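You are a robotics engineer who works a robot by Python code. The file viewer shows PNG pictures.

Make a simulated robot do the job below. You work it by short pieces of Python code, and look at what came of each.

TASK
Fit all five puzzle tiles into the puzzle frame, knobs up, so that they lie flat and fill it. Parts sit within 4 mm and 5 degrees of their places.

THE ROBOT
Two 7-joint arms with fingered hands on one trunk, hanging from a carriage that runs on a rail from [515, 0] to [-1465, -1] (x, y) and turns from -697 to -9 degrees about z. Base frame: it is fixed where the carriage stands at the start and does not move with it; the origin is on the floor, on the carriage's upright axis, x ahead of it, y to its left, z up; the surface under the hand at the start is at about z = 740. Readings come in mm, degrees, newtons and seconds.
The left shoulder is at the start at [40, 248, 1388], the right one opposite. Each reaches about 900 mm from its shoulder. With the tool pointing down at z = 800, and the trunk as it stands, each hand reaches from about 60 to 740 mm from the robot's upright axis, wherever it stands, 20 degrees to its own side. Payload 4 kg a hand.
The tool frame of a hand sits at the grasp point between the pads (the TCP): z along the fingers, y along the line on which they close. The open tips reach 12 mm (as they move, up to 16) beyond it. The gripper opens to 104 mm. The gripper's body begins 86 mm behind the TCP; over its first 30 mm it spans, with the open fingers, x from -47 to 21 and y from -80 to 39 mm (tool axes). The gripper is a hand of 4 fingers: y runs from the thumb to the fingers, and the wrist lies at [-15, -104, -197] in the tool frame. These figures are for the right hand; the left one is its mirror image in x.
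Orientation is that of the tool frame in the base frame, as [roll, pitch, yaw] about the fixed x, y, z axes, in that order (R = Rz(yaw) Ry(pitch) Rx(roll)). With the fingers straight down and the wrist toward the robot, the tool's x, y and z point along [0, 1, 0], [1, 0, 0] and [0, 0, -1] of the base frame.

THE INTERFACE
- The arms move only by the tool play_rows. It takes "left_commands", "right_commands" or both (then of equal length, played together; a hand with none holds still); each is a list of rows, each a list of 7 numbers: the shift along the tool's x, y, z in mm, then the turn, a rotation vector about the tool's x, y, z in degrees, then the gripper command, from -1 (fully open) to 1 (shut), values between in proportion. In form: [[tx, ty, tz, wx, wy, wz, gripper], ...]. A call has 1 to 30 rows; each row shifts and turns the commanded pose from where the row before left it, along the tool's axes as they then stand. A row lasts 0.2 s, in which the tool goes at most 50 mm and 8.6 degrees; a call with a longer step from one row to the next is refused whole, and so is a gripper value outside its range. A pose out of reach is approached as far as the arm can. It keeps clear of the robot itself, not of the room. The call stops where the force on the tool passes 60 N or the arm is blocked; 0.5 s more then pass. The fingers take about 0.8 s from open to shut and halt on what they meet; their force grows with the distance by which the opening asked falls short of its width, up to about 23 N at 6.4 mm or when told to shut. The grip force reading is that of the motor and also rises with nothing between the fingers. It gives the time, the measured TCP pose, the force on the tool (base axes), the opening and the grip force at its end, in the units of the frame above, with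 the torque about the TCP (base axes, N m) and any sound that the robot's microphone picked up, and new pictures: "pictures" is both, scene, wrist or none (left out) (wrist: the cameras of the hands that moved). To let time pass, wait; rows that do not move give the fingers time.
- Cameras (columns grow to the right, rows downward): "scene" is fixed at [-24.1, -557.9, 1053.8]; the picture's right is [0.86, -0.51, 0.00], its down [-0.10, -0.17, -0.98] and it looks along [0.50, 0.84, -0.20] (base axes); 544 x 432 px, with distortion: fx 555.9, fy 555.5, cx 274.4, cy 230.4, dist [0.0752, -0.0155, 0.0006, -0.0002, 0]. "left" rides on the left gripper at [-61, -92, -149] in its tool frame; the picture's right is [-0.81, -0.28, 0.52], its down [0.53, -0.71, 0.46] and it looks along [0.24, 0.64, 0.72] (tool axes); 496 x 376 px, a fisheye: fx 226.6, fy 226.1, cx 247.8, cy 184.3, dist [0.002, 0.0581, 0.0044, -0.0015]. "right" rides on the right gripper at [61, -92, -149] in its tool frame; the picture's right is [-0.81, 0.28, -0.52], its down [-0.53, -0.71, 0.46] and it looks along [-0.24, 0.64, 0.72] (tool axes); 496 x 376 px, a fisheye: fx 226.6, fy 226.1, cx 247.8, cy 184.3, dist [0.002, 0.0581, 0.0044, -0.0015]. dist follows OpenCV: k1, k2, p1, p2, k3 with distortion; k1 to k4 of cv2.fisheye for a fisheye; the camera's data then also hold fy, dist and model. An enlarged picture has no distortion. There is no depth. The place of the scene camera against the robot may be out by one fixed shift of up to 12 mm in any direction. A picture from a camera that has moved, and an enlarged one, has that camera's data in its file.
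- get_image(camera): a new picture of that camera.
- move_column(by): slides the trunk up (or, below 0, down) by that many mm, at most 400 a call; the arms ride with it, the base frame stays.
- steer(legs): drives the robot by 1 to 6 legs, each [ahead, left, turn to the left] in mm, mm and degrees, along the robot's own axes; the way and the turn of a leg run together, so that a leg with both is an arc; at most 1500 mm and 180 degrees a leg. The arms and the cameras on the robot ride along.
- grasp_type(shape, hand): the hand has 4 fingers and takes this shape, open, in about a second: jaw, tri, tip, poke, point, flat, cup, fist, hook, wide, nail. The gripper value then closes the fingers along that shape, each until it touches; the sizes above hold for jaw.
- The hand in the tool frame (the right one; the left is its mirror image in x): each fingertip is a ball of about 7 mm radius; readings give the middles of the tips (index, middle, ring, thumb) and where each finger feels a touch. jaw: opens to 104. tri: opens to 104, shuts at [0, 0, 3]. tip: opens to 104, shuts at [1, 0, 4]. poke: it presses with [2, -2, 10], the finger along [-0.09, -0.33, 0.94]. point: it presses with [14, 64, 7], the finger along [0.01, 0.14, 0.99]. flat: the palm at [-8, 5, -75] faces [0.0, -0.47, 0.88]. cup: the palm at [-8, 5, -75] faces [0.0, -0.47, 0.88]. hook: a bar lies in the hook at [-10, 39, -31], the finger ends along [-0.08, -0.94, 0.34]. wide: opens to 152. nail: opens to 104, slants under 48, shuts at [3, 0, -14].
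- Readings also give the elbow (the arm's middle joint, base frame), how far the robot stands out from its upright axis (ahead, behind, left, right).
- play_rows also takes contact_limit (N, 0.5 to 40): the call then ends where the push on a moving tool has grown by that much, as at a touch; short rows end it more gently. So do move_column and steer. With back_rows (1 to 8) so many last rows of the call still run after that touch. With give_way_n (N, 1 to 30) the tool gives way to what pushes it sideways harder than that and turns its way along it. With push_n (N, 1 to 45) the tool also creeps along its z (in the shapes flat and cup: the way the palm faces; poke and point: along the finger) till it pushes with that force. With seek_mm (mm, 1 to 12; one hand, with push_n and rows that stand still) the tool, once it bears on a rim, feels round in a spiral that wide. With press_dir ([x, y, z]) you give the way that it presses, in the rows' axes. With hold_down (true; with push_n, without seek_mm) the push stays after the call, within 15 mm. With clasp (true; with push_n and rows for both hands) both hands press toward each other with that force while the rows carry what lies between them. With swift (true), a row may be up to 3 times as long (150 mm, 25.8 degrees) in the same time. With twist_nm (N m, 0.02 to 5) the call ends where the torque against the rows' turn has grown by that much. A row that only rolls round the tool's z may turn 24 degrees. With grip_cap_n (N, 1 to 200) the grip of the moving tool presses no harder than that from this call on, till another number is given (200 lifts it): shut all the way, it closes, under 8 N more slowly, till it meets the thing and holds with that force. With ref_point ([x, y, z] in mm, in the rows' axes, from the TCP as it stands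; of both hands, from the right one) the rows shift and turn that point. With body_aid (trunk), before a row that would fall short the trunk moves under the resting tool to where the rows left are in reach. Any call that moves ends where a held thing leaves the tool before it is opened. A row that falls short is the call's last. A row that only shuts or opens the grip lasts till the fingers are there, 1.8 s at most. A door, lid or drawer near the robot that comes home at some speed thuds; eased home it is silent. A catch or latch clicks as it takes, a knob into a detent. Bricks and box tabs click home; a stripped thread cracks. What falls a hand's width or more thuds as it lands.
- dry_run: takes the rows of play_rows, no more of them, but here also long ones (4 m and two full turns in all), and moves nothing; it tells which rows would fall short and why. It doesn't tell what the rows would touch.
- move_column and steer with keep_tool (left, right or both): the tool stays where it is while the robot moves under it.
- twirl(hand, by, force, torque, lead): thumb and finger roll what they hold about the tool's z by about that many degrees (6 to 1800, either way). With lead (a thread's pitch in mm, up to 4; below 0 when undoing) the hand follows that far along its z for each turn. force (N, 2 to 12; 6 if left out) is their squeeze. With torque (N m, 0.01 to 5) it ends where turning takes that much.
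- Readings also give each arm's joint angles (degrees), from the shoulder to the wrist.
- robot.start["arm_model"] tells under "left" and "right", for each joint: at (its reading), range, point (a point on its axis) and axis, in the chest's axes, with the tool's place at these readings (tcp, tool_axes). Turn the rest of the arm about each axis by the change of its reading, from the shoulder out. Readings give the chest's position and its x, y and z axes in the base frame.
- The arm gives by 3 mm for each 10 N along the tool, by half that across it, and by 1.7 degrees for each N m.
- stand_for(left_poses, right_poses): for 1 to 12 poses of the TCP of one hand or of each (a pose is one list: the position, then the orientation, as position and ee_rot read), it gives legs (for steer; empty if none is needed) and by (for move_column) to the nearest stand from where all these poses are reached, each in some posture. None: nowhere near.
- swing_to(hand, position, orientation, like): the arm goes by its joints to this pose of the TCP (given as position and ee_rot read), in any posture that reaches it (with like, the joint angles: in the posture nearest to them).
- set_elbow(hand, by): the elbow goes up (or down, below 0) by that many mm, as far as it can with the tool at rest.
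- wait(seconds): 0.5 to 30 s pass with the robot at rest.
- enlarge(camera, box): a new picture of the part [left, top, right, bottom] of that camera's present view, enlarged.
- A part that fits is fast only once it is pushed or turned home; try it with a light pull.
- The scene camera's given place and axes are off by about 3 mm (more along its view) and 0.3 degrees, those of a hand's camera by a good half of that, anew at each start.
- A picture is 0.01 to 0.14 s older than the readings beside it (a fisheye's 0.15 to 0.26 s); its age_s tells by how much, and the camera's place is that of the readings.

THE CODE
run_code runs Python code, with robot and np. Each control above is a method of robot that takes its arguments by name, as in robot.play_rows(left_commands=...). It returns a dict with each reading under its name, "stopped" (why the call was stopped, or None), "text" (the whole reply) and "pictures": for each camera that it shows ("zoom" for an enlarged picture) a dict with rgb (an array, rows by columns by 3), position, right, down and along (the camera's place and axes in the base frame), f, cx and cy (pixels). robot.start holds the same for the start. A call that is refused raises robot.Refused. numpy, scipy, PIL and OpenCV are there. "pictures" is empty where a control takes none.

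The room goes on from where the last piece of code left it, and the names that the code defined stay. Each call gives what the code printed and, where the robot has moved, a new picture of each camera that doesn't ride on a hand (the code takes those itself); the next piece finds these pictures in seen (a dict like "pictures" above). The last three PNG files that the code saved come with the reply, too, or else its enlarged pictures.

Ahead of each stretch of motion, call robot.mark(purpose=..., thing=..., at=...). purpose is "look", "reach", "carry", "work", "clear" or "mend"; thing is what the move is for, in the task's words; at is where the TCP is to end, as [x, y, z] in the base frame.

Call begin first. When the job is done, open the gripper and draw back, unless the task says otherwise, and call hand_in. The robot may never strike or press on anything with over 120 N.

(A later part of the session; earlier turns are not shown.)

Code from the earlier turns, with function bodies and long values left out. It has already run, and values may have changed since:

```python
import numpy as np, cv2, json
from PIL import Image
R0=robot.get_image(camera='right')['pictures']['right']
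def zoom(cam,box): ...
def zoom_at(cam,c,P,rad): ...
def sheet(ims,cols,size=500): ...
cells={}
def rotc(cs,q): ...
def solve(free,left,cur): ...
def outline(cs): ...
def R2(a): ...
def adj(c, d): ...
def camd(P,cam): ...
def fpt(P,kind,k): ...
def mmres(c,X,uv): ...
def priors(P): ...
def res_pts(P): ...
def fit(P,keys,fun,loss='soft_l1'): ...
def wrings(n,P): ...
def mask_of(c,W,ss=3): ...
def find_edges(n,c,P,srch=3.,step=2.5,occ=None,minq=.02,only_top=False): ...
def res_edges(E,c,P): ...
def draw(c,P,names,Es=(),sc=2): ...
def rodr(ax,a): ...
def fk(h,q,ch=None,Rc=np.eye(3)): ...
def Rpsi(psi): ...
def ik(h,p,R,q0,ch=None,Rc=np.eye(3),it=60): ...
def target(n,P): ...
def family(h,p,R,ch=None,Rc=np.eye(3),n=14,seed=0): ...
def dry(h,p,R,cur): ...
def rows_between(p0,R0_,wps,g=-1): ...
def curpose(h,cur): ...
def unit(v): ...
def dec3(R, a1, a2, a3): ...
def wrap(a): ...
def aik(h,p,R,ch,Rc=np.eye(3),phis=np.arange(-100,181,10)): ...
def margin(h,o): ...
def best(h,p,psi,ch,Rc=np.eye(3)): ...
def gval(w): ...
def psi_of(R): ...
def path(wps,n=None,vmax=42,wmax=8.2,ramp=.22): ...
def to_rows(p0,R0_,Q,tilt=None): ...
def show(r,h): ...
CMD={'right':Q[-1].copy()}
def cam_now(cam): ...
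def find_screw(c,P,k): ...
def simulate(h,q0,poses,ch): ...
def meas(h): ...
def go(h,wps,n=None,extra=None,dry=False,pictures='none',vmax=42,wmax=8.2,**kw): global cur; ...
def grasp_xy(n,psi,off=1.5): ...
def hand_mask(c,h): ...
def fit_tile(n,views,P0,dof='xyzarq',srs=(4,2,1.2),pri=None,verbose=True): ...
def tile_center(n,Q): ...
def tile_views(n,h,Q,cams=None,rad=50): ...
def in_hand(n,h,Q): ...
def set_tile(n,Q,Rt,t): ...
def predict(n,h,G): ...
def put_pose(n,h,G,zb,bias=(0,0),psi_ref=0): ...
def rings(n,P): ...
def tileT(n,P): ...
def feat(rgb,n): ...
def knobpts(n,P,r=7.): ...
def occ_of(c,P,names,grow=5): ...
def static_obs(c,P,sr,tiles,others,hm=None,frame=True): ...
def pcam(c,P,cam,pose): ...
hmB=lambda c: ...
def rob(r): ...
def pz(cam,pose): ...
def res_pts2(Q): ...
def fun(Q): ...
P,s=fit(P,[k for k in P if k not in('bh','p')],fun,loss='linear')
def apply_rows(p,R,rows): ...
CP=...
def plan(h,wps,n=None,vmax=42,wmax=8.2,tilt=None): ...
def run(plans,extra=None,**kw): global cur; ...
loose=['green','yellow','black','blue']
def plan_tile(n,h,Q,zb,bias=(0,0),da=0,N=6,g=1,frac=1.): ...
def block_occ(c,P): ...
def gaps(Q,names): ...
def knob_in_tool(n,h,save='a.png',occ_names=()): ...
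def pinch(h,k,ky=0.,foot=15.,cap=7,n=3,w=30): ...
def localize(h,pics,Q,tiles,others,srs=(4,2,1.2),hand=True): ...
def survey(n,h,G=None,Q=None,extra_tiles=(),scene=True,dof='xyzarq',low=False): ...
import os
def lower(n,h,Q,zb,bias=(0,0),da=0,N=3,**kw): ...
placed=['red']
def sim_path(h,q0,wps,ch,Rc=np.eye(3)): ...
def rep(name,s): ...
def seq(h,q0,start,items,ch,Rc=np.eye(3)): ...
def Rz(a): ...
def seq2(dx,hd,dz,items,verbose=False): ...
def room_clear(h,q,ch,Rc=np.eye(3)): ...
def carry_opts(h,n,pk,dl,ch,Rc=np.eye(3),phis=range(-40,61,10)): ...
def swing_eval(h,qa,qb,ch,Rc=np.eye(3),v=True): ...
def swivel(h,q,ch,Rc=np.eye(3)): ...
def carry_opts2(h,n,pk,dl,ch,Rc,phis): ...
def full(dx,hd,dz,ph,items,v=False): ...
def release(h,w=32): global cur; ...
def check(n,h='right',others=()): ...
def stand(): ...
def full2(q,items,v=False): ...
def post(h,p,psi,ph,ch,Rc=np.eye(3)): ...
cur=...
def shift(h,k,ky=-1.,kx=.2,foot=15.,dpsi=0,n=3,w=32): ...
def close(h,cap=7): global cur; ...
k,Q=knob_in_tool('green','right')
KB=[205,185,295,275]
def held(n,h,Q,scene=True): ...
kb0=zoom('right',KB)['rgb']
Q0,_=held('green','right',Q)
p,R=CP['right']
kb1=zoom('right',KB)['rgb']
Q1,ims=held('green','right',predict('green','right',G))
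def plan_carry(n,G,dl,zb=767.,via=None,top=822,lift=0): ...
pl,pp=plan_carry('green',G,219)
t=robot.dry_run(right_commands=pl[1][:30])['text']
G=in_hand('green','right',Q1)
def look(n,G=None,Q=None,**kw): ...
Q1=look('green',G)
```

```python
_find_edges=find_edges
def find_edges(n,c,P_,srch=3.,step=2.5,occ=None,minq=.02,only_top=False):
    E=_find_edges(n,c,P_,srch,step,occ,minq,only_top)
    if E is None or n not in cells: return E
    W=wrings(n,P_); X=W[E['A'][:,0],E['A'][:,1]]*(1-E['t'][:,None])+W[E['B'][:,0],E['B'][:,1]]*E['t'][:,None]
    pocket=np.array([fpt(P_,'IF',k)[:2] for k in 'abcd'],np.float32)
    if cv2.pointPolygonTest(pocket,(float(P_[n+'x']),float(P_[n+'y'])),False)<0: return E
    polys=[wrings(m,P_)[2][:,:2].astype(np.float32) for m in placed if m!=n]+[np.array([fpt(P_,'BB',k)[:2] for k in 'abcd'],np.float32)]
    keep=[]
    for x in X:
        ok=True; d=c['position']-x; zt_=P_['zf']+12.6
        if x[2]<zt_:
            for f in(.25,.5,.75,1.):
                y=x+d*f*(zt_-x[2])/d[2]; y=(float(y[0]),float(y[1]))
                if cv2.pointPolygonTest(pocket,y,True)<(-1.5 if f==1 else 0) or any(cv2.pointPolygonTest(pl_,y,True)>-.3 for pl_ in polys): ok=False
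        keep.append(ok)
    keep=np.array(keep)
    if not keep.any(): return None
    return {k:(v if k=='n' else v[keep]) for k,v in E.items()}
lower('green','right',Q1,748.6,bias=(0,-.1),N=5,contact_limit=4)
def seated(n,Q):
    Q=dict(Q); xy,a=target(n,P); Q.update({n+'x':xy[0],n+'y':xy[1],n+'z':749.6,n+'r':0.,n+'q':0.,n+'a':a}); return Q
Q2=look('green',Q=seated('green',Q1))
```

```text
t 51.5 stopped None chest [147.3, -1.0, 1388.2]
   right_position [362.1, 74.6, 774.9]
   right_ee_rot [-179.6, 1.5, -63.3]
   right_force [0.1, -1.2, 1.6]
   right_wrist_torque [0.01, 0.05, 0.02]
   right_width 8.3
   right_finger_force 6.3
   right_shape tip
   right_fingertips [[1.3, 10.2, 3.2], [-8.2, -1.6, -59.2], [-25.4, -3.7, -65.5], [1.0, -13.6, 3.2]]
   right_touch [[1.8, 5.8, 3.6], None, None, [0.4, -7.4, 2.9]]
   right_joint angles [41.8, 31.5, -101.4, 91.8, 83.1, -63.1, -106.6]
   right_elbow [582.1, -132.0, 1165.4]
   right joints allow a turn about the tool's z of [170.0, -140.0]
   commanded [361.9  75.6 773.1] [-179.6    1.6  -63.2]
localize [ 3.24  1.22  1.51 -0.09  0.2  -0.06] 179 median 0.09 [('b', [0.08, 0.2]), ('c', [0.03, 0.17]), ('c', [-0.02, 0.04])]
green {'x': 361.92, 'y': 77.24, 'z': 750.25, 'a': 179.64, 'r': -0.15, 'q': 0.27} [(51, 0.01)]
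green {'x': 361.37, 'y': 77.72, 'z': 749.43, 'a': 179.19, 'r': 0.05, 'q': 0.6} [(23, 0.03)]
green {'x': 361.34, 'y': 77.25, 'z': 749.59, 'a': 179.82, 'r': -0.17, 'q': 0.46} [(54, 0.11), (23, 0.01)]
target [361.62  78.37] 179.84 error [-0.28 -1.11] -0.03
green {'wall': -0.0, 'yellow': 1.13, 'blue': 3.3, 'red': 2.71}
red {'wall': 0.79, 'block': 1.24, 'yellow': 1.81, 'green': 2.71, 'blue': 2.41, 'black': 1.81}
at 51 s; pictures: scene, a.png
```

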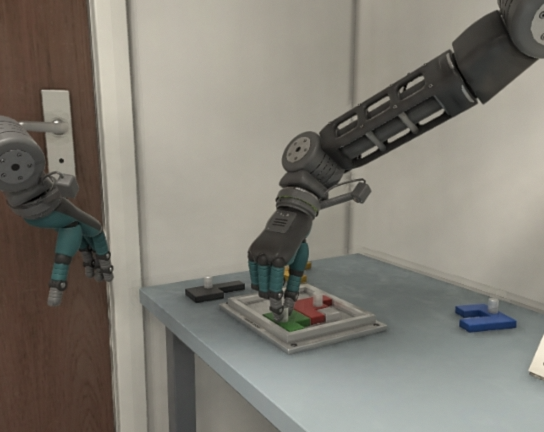

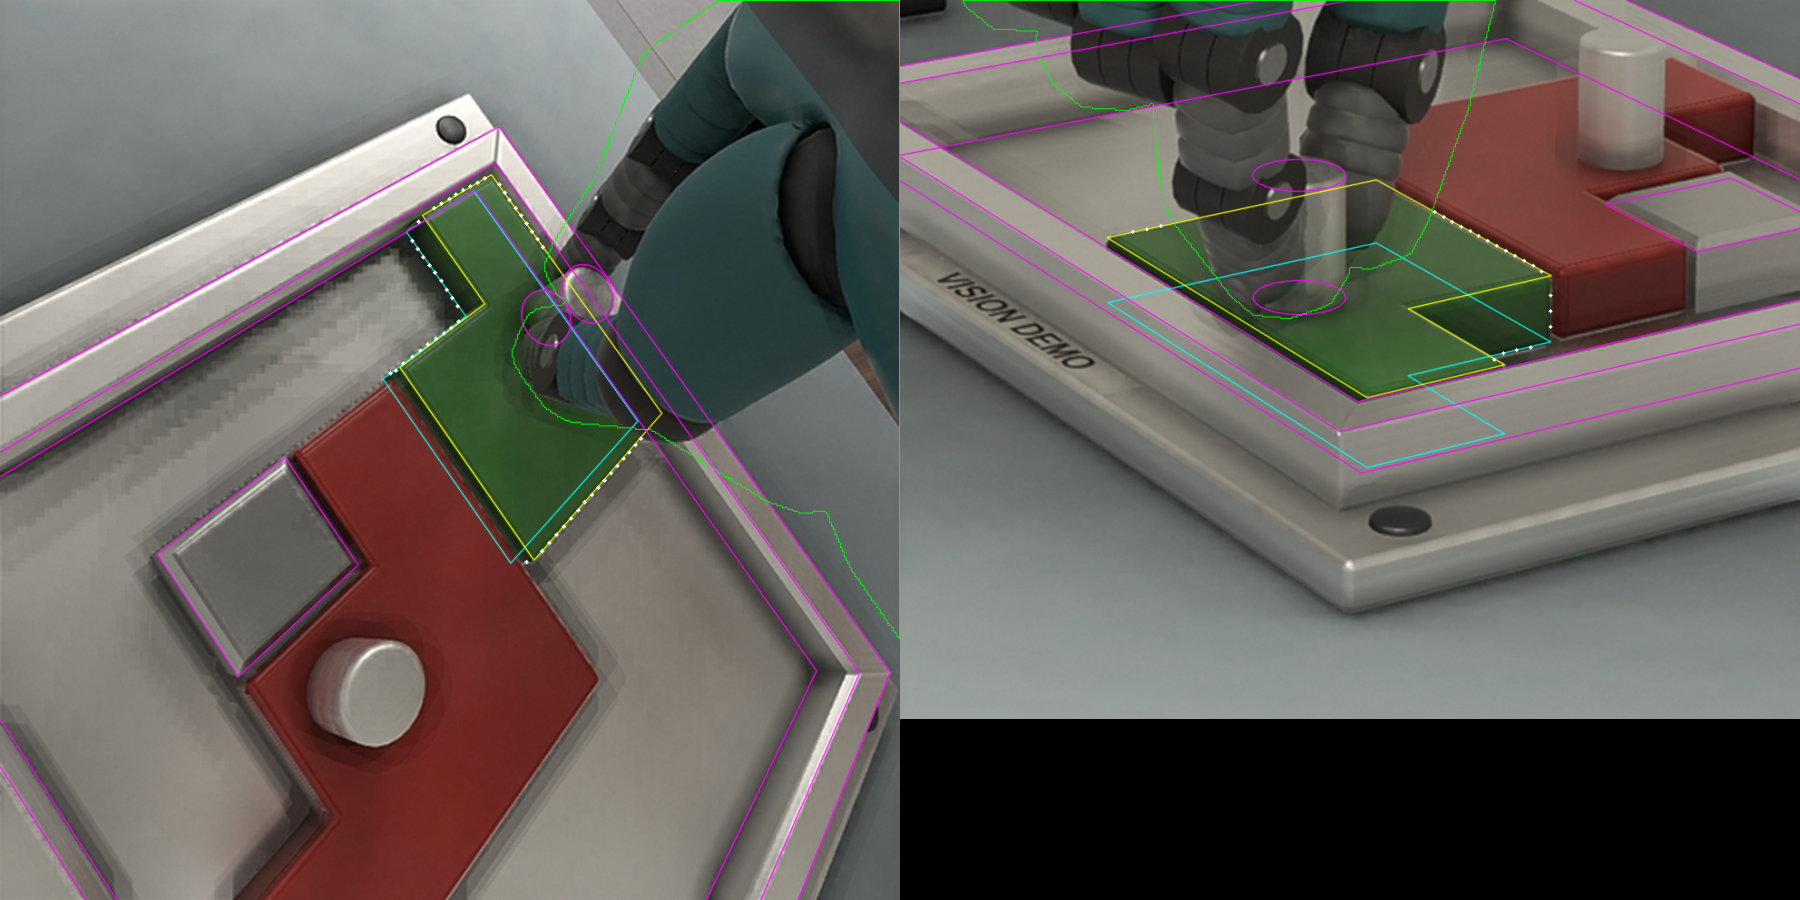

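```python
def keep(n,Q):
    P.update({n+k:Q[n+k] for k in 'xya'}); P.update({n+'z':749.6,n+'r':0.,n+'q':0.})
    if n not in placed: placed.append(n)
    if n in loose: loose.remove(n)
keep('green',Q2)
def let_go(n,up=30):
    p,R=CP['right']; robot.mark(purpose='clear',thing=n+' puzzle tile',at=[float(p[0]),float(p[1]),float(p[2]+up)])
    ps=CMD['right'][3]; Qp,rows=plan('right',[[p[0],p[1],p[2]+up,ps,gval(32)]],n=4)
    rows=[[0,0,0,0,0,0,gval(32)]]+[r[:6]+[gval(32)] for r in rows]
    release('right'); run({'right':(Qp,rows[1:])})
def plan_reach(n,psi,zh=781.,top=822,via=None):
    p,R=CP['right']; p0s=CMD['right'][3]; pp=np.r_[np.array([P[n+'x'],P[n+'y']])+np.array([np.cos(np.radians(psi)),np.sin(np.radians(psi))]),zh]; g=gval(32)
    mid=(p[:2]+pp[:2])/2 if via is None else np.array(via)
    wps=[[*mid,top,(p0s+psi)/2,g],[*(pp[:2]+(mid-pp[:2])*.1),top-6,psi-(psi-p0s)*.07,g],[*pp[:2],pp[2]+14,psi,g],[*pp,psi,g]]
    Qp,rows=plan('right',wps,vmax=22,wmax=8.5)
    ch,Rc=stand(); s=sim_path('right',cur['right_joint angles'],[[*p,p0s,1]]+wps,ch,Rc); rep(n,s); print('room',round(min(room_clear('right',q_,ch,Rc) for q_ in s['q'])),'rows',len(rows),'swivel',round(swivel('right',s['q'][-1],ch,Rc))); print(Qp[:,:4].round().astype(int).tolist())
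    return (Qp,rows),pp,s
let_go('green')
Q3=look('green',Q=dict(P)); keep('green',Q3)
pl,pp,s=plan_reach('blue',-3)
print(robot.dry_run(right_commands=pl[1][:30])['text'])
ch,Rc=stand(); s2=sim_path('right',s['q'][-1],[[*pp,-3,0],[510,60,820,95,0],[*target('blue',P)[0],777,193,0]],ch,Rc); rep('blue put',s2)
```

```text
None 32.5 [[0.8, 23.2, 4.1], [-9.2, -4.7, -47.9], [-24.9, -7.5, -55.8], [-0.2, -24.1, 3.1]] None
t 54.1 stopped None chest [147.3, -1.1, 1388.1]
   right_position [360.8, 75.9, 802.5]
   right_ee_rot [-180.0, -0.1, -63.2]
   right_force [-0.2, -0.8, -0.8]
   right_wrist_torque [0.03, 0.0, -0.01]
   right_width 32.4
   right_finger_force 0.2
   right_shape tip
   right_fingertips [[0.8, 23.2, 4.1], [-8.9, -4.6, -46.8], [-24.9, -7.5, -55.8], [-0.2, -24.1, 3.1]]
   right_joint angles [43.9, 32.9, -100.8, 96.6, 83.4, -66.4, -102.6]
   right_elbow [590.6, -132.8, 1172.5]
   right joints allow a turn about the tool's z of [200.0, -140.0]
   commanded [361.9  75.6 803.1] [-180.    -0.   -63.2]
localize [ 2.01  1.72  2.05 -0.15  0.23 -0.21] 201 median 0.09 [('b', [0.13, 0.18]), ('c', [0.04, 0.12]), ('c', [0.0, 0.07])]
green {'x': 361.83, 'y': 77.45, 'z': 750.47, 'a': 179.81, 'r': 0.75, 'q': 1.3} [(53, 0.07)]
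green {'x': 361.11, 'y': 77.19, 'z': 749.59, 'a': 179.55, 'r': -0.0, 'q': 0.63} [(34, 0.03)]
green {'x': 361.34, 'y': 77.24, 'z': 749.59, 'a': 179.9, 'r': -0.04, 'q': 0.51} [(53, 0.13), (34, 0.04)]
target [361.62  78.37] 179.84 error [-0.28 -1.13] 0.06
green {'wall': -0.05, 'yellow': 1.12, 'blue': 3.31, 'red': 2.76}
red {'wall': 0.79, 'block': 1.24, 'yellow': 1.81, 'green': 2.76, 'blue': 2.41, 'black': 1.81}
green {'wall': -0.05, 'yellow': 1.12, 'blue': 3.31, 'red': 2.76}
   blue         ok margins [36 50 46 30 78 49 69] q [-23  27 -12 102 -18 -60  77] elbow end [ 378. -317. 1106.] at max y [ 592. -136. 1176.]
room 106 rows 29 swivel 40
[[364, 75, 804, 205], [370, 73, 805, 201], [379, 69, 807, 194], [391, 65, 809, 186], [403, 61, 811, 178], [415, 57, 813, 169], [427, 52, 815, 161], [439, 48, 817, 153], [450, 44, 818, 144], [462, 39, 820, 136], [475, 35, 821, 128], [487, 31, 821, 119], [499, 26, 822, 111], [511, 22, 822, 103], [523, 17, 822, 94], [536, 13, 822, 86], [550, 8, 822, 78], [563, 3, 821, 69], [576, -2, 821, 61], [590, -6, 821, 53], [603, -11, 820, 44], [615, -16, 819, 36], [627, -20, 818, 28], [638, -24, 817, 19], [648, -28, 816, 11], [657, -31, 809, 3], [662, -33, 795, -3], [662, -33, 785, -3], [662, -33, 781, -3]]
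every row is in reach
right fingertips at the last pose, as now bent (base frame): [[686.0, -33.0, 777.0], [658.0, -41.0, 828.0], [655.0, -57.0, 837.0], [639.0, -31.0, 778.0]]
   blue put     ok margins [39 46 49 31 74 55 73] q [ 44  23 -98  81  90 -60 -99] elbow end [ 567.  -85. 1161.] at max y [ 567.  -85. 1161.]
at 54 s; pictures: scene, a.png
```

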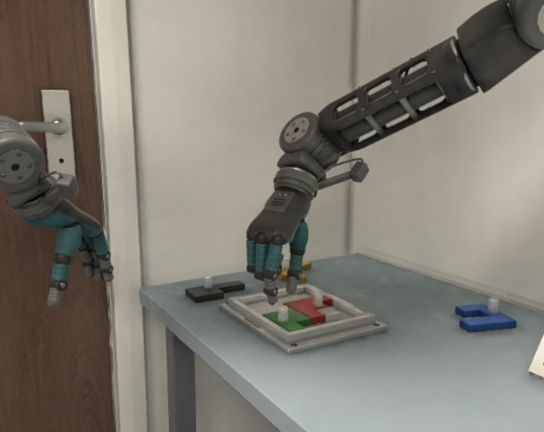

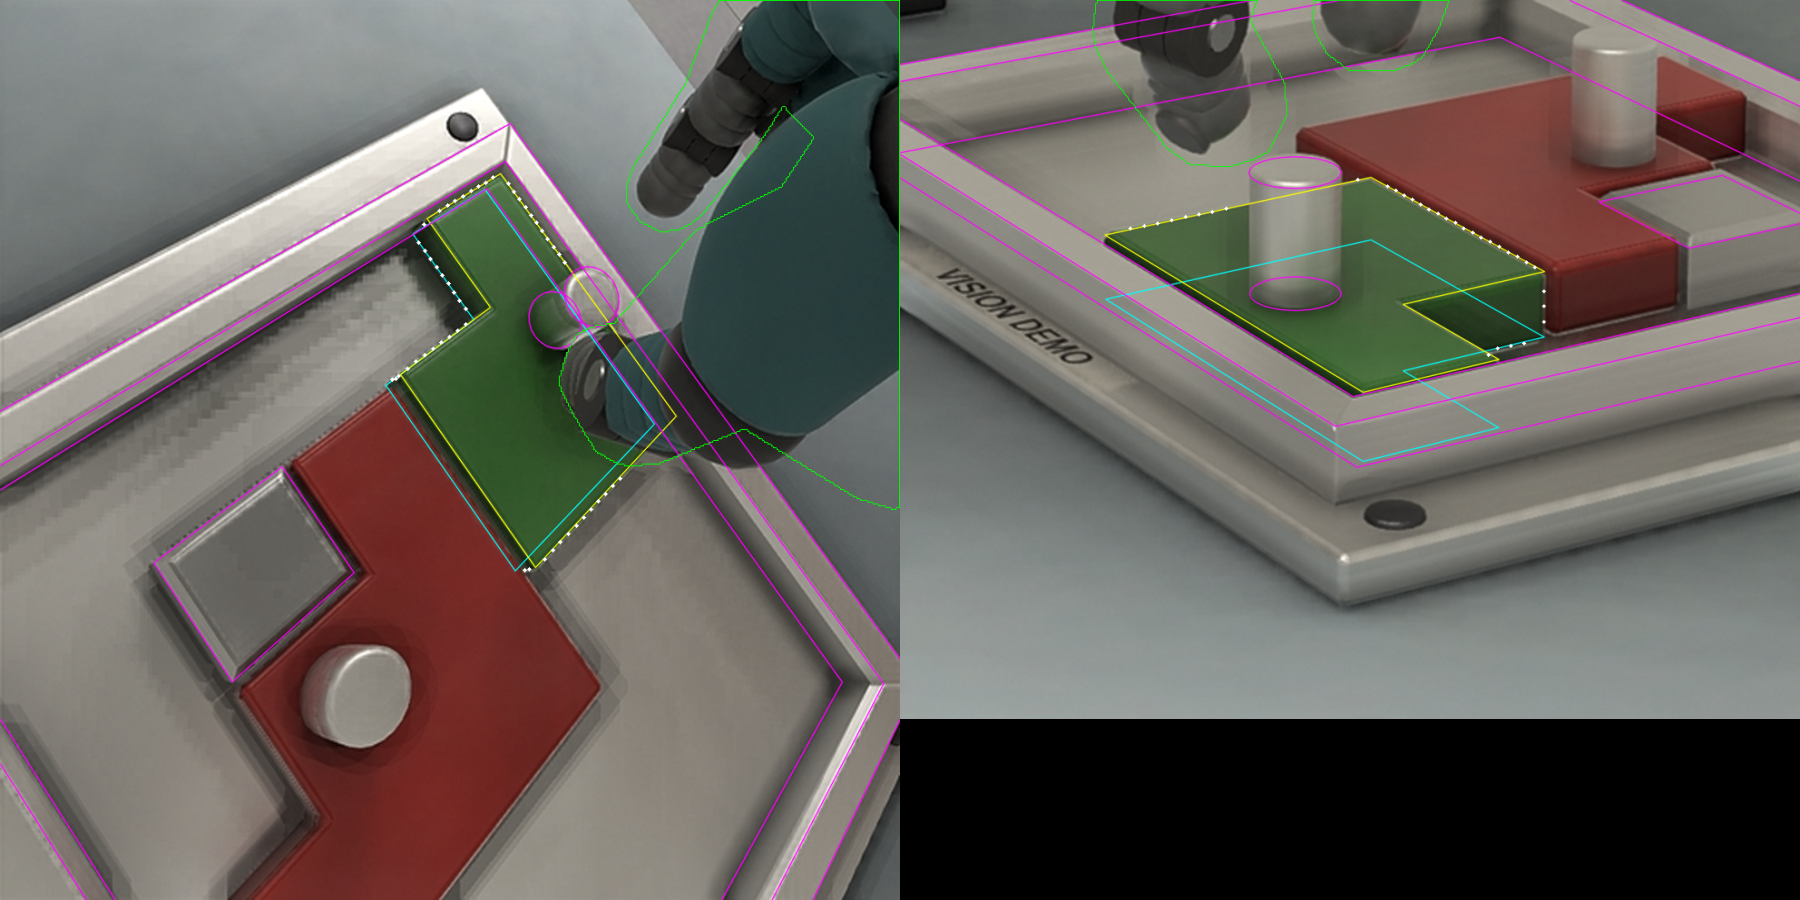

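```python
robot.mark(purpose='reach',thing='blue puzzle tile',at=[P['bluex'],P['bluey'],768.])
run({'right':pl})
k,Q=knob_in_tool('blue','right')
```

```text
t 60.3 stopped None chest [147.2, -0.9, 1388.5]
   right_position [664.5, -31.0, 780.8]
   right_ee_rot [179.8, 0.0, 87.3]
   right_force [0.3, -0.4, -0.1]
   right_wrist_torque [0.01, -0.02, -0.05]
   right_width 32.4
   right_finger_force 0.0
   right_shape tip
   right_fingertips [[0.8, 23.2, 4.1], [-8.9, -4.6, -46.8], [-24.9, -7.5, -55.8], [-0.2, -24.1, 3.1]]
   right_joint angles [-22.8, 25.6, -10.8, 101.3, -18.3, -59.2, 76.2]
   right_elbow [372.3, -312.6, 1104.1]
   right joints allow a turn about the tool's z of [190.0, -70.0]
   commanded [662.5 -32.7 781. ] [180.   0.  87.]
blue {'x': 663.47, 'y': -33.15, 'z': 739.76, 'a': -16.43, 'r': 0.0, 'q': 0.0} [(108, 0.09)]
knob foot in tool [-2.2  -1.03 29.89]
at 60 s; pictures: scene, a.png
```

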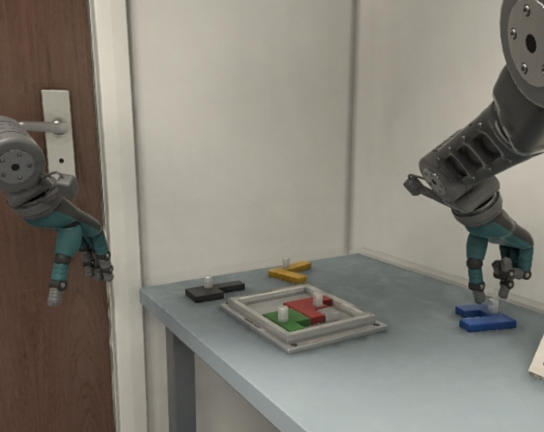

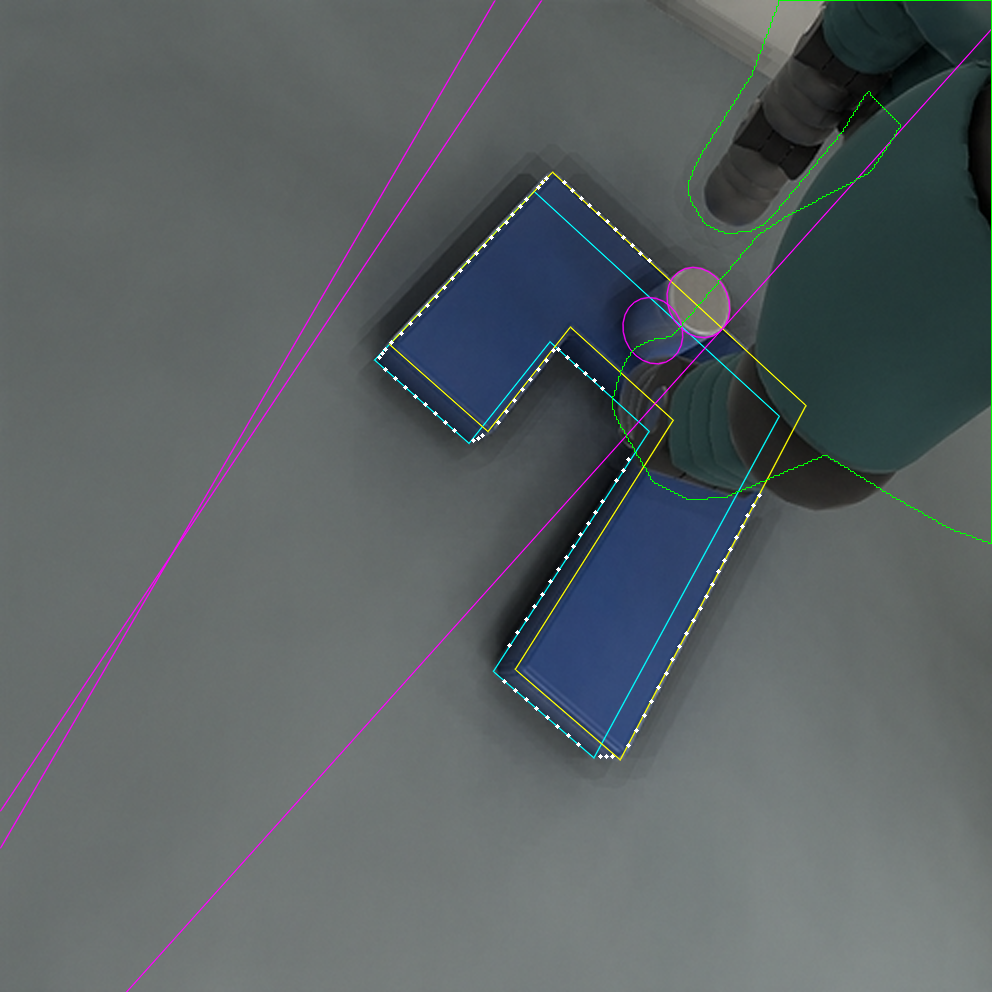

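```python
def knob2(n,h='right'):
    k,Q=knob_in_tool(n,h); p,R=meas(h); c=R.T@(adj(cam_now(h),camd(P,h))['position']-p)
    zt_=(R.T@(np.array([Q[n+'x'],Q[n+'y'],P['zt']+P['th']])-p))[2]; zz=(zt_+k[2])/2*0+zt_
    k2=c+(k-c)*(zz-c[2])/(k[2]-c[2]); print('   with height from the readings',k2.round(2)); return k2,Q
k,Q=knob2('blue')
shift('right',k,kx=.7,ky=-1,foot=14.5,n=3)
k,Q=knob2('blue')
```

```text
blue {'x': 663.46, 'y': -33.18, 'z': 739.74, 'a': -16.47, 'r': 0.0, 'q': 0.0} [(108, 0.1)]
knob foot in tool [-2.22 -1.05 29.9 ]
   with height from the readings [-1.6  -1.97 28.07]
t 61.2 stopped None chest [147.4, -1.1, 1388.6]
   right_position [661.6, -33.6, 766.7]
   right_ee_rot [179.8, 0.0, 87.3]
   right_force [-0.4, -0.4, -0.4]
   right_wrist_torque [0.04, 0.02, 0.05]
   right_width 32.4
   right_finger_force 0.1
   right_shape tip
   right_fingertips [[0.8, 23.2, 4.1], [-8.9, -4.6, -46.8], [-24.9, -7.5, -55.8], [-0.2, -24.1, 3.1]]
   right_joint angles [-22.4, 25.7, -11.8, 98.8, -19.2, -57.4, 77.8]
   right_elbow [375.3, -314.0, 1107.7]
   right joints allow a turn about the tool's z of [180.0, -70.0]
   commanded [661.4 -35.  767.4] [180.   0.  87.]
blue {'x': 663.23, 'y': -33.42, 'z': 739.35, 'a': -16.48, 'r': 0.0, 'q': 0.0} [(102, 0.09)]
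knob foot in tool [ 0.26  1.56 16.2 ]
   with height from the readings [ 1.06  0.32 13.98]
at 61 s; pictures: scene, a.png
```

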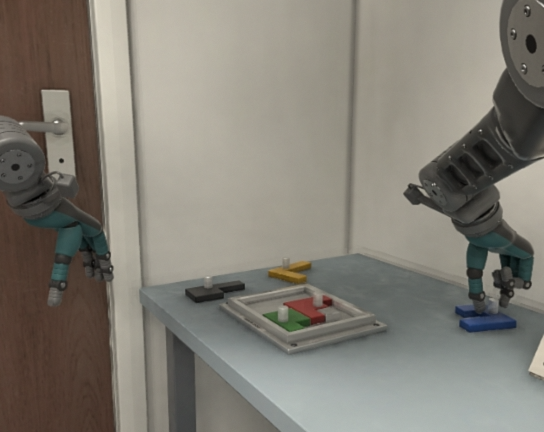

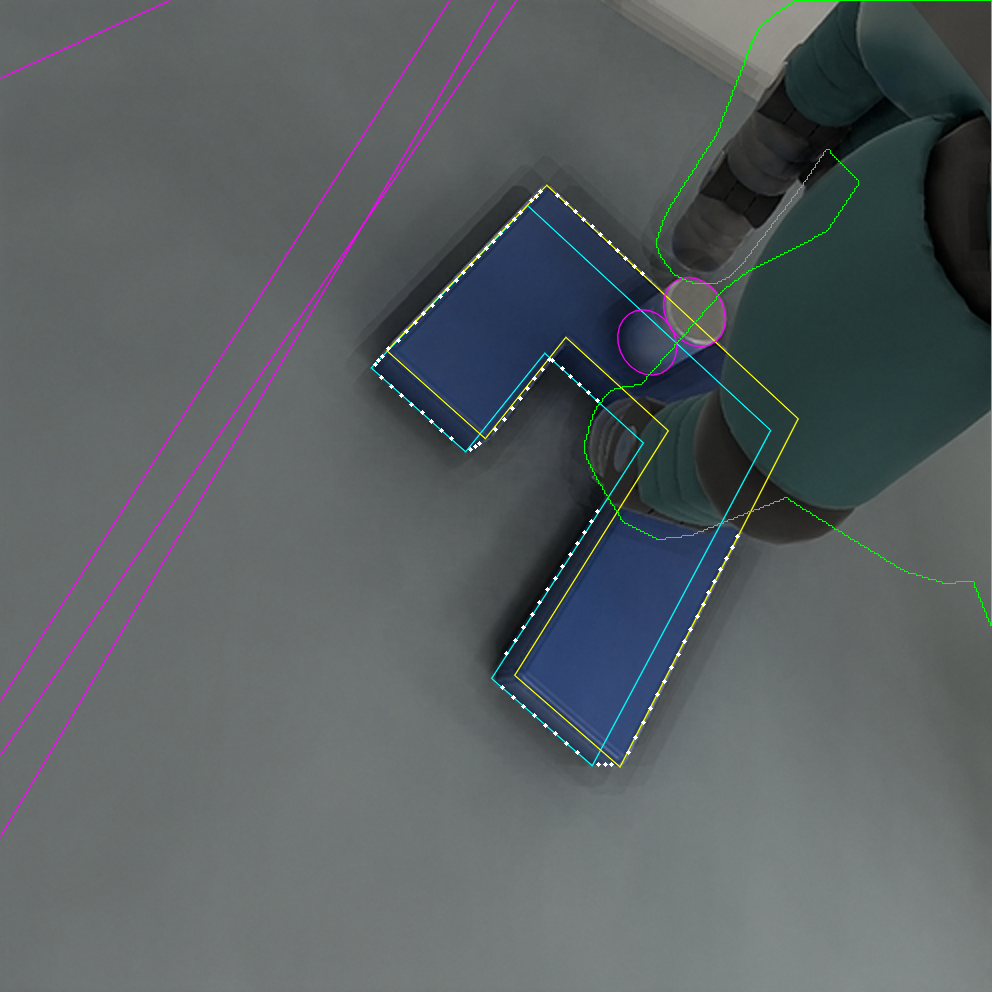

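```python
close('right')
kb0=zoom('right',KB)['rgb']; Q0,_=held('blue','right',Q); G=in_hand('blue','right',Q0)
tc=cur.get('right_touch')
if tc and tc[0] and tc[3] and abs(tc[0][0]-tc[3][0])<3:
    robot.mark(purpose='carry',thing='blue puzzle tile',at=[*map(float,target('blue',P)[0]),775.])
    p,R=CP['right']
    run({'right':plan('right',[[p[0]-3,p[1]+2,p[2]+26,CMD['right'][3],1]],n=4)})
    kb1=zoom('right',KB)['rgb']; Q1,ims=held('blue','right',predict('blue','right',G)); G=in_hand('blue','right',Q1)
    Image.fromarray(sheet([kb0,kb1,ims[0]],3,640)).save('a.png')
    pl,pp=plan_carry('blue',G,196,top=824); print(robot.dry_run(right_commands=pl[1][:30])['text'])
```

```text
t 63.0 stopped None chest [147.3, -1.0, 1388.6]
   right_position [661.9, -33.2, 766.8]
   right_ee_rot [179.7, 0.0, 87.3]
   right_force [1.7, -0.3, -0.3]
   right_mean force [0.07, -0.15, 0.13]
   right_wrist_torque [-0.02, -0.03, -0.02]
   right_width 9.9
   right_finger_force 6.6
   right_shape tip
   right_fingertips [[1.7, 10.0, 4.2], [-8.2, -2.6, -52.7], [-24.9, -6.8, -61.1], [-0.6, -14.1, 2.7]]
   right_touch [[0.9, 6.6, 4.1], None, None, [-0.2, -7.3, 2.5]]
   right_joint angles [-22.3, 25.7, -11.7, 98.8, -19.2, -57.4, 77.8]
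   right_elbow [374.1, -310.3, 1105.2]
   right joints allow a turn about the tool's z of [180.0, -70.0]
blue {'x': 659.26, 'y': -32.36, 'z': 741.38, 'a': -15.77, 'r': 0.81, 'q': -0.11} [(113, 0.07)]
knob at pinch [ 0.7  -2.7   3.45] tilt about tool x,y [0.01 0.76] bottom 25.4
t 64.1 stopped None chest [147.2, -1.0, 1388.6]
   right_position [658.0, -34.8, 794.0]
   right_ee_rot [179.7, 0.0, 87.3]
   right_force [0.0, 0.4, -0.3]
   right_wrist_torque [0.0, -0.06, 0.0]
   right_width 9.8
   right_finger_force 7.1
   right_shape tip
   right_fingertips [[1.7, 10.0, 4.2], [-8.0, -1.8, -59.1], [-24.3, -4.8, -65.4], [-0.6, -14.1, 2.7]]
   right_touch [[0.8, 6.3, 4.3], None, None, [0.3, -8.5, 4.2]]
   right_joint angles [-24.4, 26.7, -10.4, 104.7, -17.7, -61.0, 76.1]
   right_elbow [371.1, -325.9, 1109.9]
   right joints allow a turn about the tool's z of [190.0, -70.0]
   commanded [658.4 -33.  793.4] [180.   0.  87.]
blue {'x': 655.35, 'y': -32.36, 'z': 767.82, 'a': -15.32, 'r': 1.3, 'q': -0.52} [(116, 0.08)]
knob at pinch [ 2.27 -2.8   3.45] tilt about tool x,y [-0.49  1.15] bottom 26.16
   blue         ok margins [38 47 51 30 76 52 76] q [ 43  24 -96  84  88 -62 -96] elbow end [ 569.  -92. 1161.] at max y [ 569.  -92. 1161.]
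room 111 rows 27
[[656, -32, 794, -2], [650, -28, 796, 3], [640, -21, 799, 10], [627, -13, 803, 18], [614, -5, 807, 26], [602, 3, 810, 35], [589, 11, 814, 43], [576, 20, 816, 51], [563, 28, 819, 60], [550, 36, 821, 68], [537, 44, 823, 76], [524, 53, 824, 85], [511, 61, 824, 93], [498, 70, 824, 101], [484, 78, 824, 110], [470, 87, 824, 118], [456, 97, 824, 126], [441, 106, 824, 135], [427, 115, 824, 143], [414, 123, 824, 152], [400, 132, 823, 160], [388, 140, 823, 168], [377, 147, 823, 177], [366, 154, 819, 185], [359, 158, 806, 191], [359, 158, 796, 192], [359, 158, 793, 192]]
least room to a knob [(15.9, 'red', 823), (16.1, 'red', 823), (16.3, 'red', 823), (16.4, 'red', 823)]
every row is in reach
right fingertips at the last pose, as now bent (base frame): [[349.0, 155.0, 789.0], [358.0, 166.0, 852.0], [358.0, 184.0, 859.0], [372.0, 161.0, 790.0]]
at 64 s; pictures: scene, a.png
```

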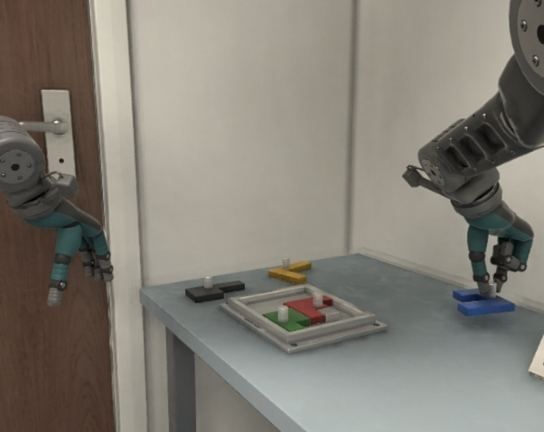

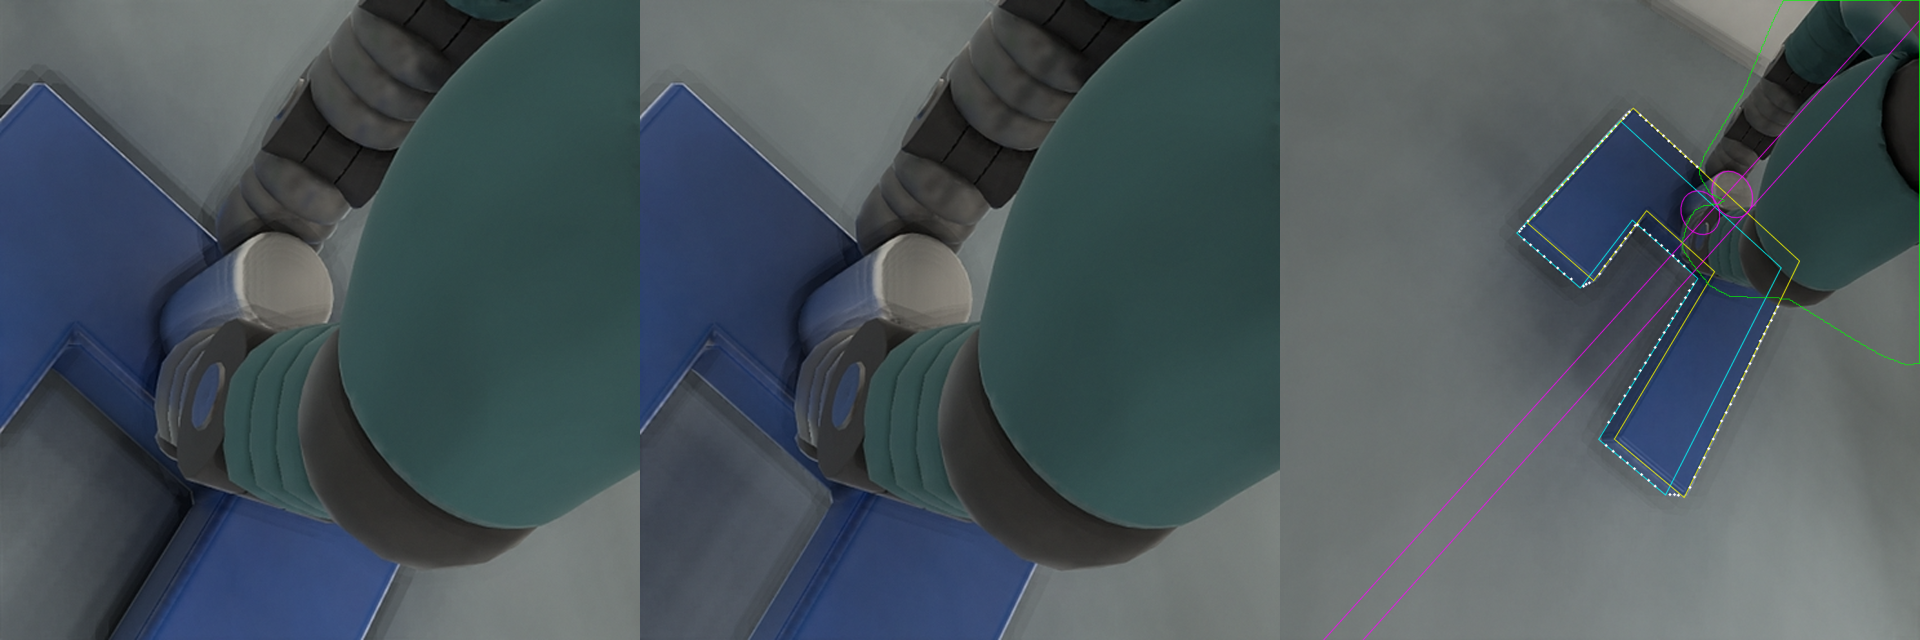

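```python
for i in range(3):
    r=robot.get_image(camera='right'); c0=r['pictures']['right']; p,R=meas('right')
    print((R.T@(c0['position']-p)).round(2),(R.T@c0['along']).round(4),(R.T@c0['right']).round(4),r.get('right_position'),cur['right_position'])
c0=zoom('right',KB); print((R.T@(c0['position']-p)).round(2))
print((Rpsi(0).T@(R0['position']-robot.start['right_position'])).round(2))
```

```text
[  62.21  -91.66 -148.38] [-0.243   0.6445  0.725 ] [-0.8104  0.2758 -0.5169] None [658.0, -34.8, 794.0]
[  62.21  -91.66 -148.38] [-0.243   0.6445  0.725 ] [-0.8104  0.2758 -0.5169] None [658.0, -34.8, 794.0]
[  62.21  -91.66 -148.38] [-0.243   0.6445  0.725 ] [-0.8104  0.2758 -0.5169] None [658.0, -34.8, 794.0]
[  62.21  -91.66 -148.38]
[  60.9  -92.  -148.8]
at 64 s; pictures: 272_zoom.png
```

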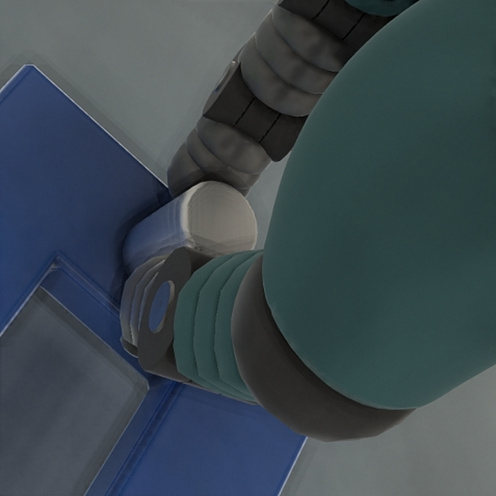

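```python
Mr=np.array([-0.8104,0.2763,-0.5167]); Ma=np.array([-0.2430,0.6444,0.7250]); MM=np.array([Mr,np.cross(Ma,Mr),Ma]).T; U_,_,V_=np.linalg.svd(MM); MM=U_@V_; MP=np.array([61.,-92.,-148.9])
_meas=meas
def meas(h):
    if h!='right': return _meas(h)
    global _mc
    if '_mc' not in globals() or _mc[0] is not cur:
        c=adj(cam_now('right'),np.zeros(6)); R=np.array([c['right'],c['down'],c['along']]).T@MM.T; _mc=(cur,c['position']-R@MP,R)
    return _mc[1].copy(),_mc[2].copy()
Q1,ims=held('blue','right',Q1); G=in_hand('blue','right',Q1)
pl,pp=plan_carry('blue',G,196,top=824)
t=robot.dry_run(right_commands=pl[1])['text']
if 'every row is in reach' in t:
    run({'right':pl})
    Q1=look('blue',G); held('blue','right',Q1)
```

```text
blue {'x': 655.37, 'y': -32.35, 'z': 767.83, 'a': -15.35, 'r': 1.29, 'q': -0.45} [(114, 0.09)]
knob at pinch [ 1.09 -3.15  3.45] tilt about tool x,y [-0.41  1.15] bottom 25.66
   blue         ok margins [38 47 51 30 76 53 76] q [ 43  24 -96  84  88 -62 -96] elbow end [ 569.  -93. 1161.] at max y [ 569.  -93. 1161.]
room 111 rows 27
[[656, -32, 794, -2], [650, -28, 796, 3], [640, -21, 799, 10], [627, -13, 803, 18], [614, -5, 807, 26], [602, 3, 810, 35], [589, 11, 814, 43], [576, 19, 816, 51], [563, 27, 819, 60], [550, 36, 821, 68], [537, 44, 823, 76], [524, 52, 824, 85], [511, 60, 824, 93], [498, 69, 824, 101], [484, 78, 824, 110], [470, 87, 824, 118], [455, 96, 824, 127], [441, 105, 824, 135], [427, 114, 824, 143], [413, 122, 824, 152], [400, 131, 823, 160], [388, 139, 823, 168], [376, 146, 823, 177], [366, 153, 818, 185], [359, 157, 806, 191], [359, 157, 796, 192], [359, 157, 793, 192]]
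least room to a knob [(16.5, 'red', 823), (16.7, 'red', 823), (16.9, 'red', 823), (17.0, 'red', 823)]
t 69.9 stopped None chest [147.6, -0.1, 1388.7]
   right_position [358.5, 155.7, 792.8]
   right_ee_rot [179.9, 0.0, -77.0]
   right_force [0.6, 0.3, -1.1]
   right_wrist_torque [0.04, 0.0, 0.01]
   right_width 10.0
   right_finger_force 6.9
   right_shape tip
   right_fingertips [[1.7, 10.0, 4.2], [-8.0, -1.8, -59.1], [-24.4, -3.4, -66.5], [1.1, -14.1, 3.4]]
   right_touch [[1.3, 6.1, 3.8], None, None, [0.2, -8.3, 3.0]]
   right_joint angles [43.1, 24.3, -96.0, 84.5, 87.6, -62.4, -96.5]
   right_elbow [571.2, -92.4, 1160.2]
   right joints allow a turn about the tool's z of [190.0, -140.0]
   commanded [358.6 157.2 792.7] [-180.    -0.   -77.5]
localize [ 2.43 -0.19  1.28 -0.06  0.45  0.01] 261 median 0.04 []
blue {'x': 358.77, 'y': 157.4, 'z': 768.18, 'a': -180.69, 'r': 1.45, 'q': -0.49} [(108, 0.1)]
blue {'x': 358.95, 'y': 159.52, 'z': 766.73, 'a': -180.43, 'r': 0.18, 'q': -0.97} [(79, 0.02)]
blue {'x': 357.99, 'y': 157.11, 'z': 767.47, 'a': -180.32, 'r': 0.36, 'q': -0.98} [(112, 0.24), (80, 0.14)]
target [361.83 156.36] 179.84 error [-3.84  0.74] -0.17
blue {'wall': -3.03, 'green': 3.88, 'red': 6.48, 'black': 1.61}
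red {'wall': 0.79, 'block': 1.24, 'yellow': 1.81, 'green': 2.85, 'blue': 6.48, 'black': 1.81}
green {'wall': -0.06, 'yellow': 1.11, 'blue': 3.88, 'red': 2.85}
blue {'x': 359.08, 'y': 154.91, 'z': 768.02, 'a': -180.83, 'r': 3.04, 'q': 0.04} [(91, 0.07)]
knob at pinch [ 0.91 -0.74  3.8 ] tilt about tool x,y [-0.63  2.85] bottom 24.61
at 70 s; pictures: scene, a.png
```

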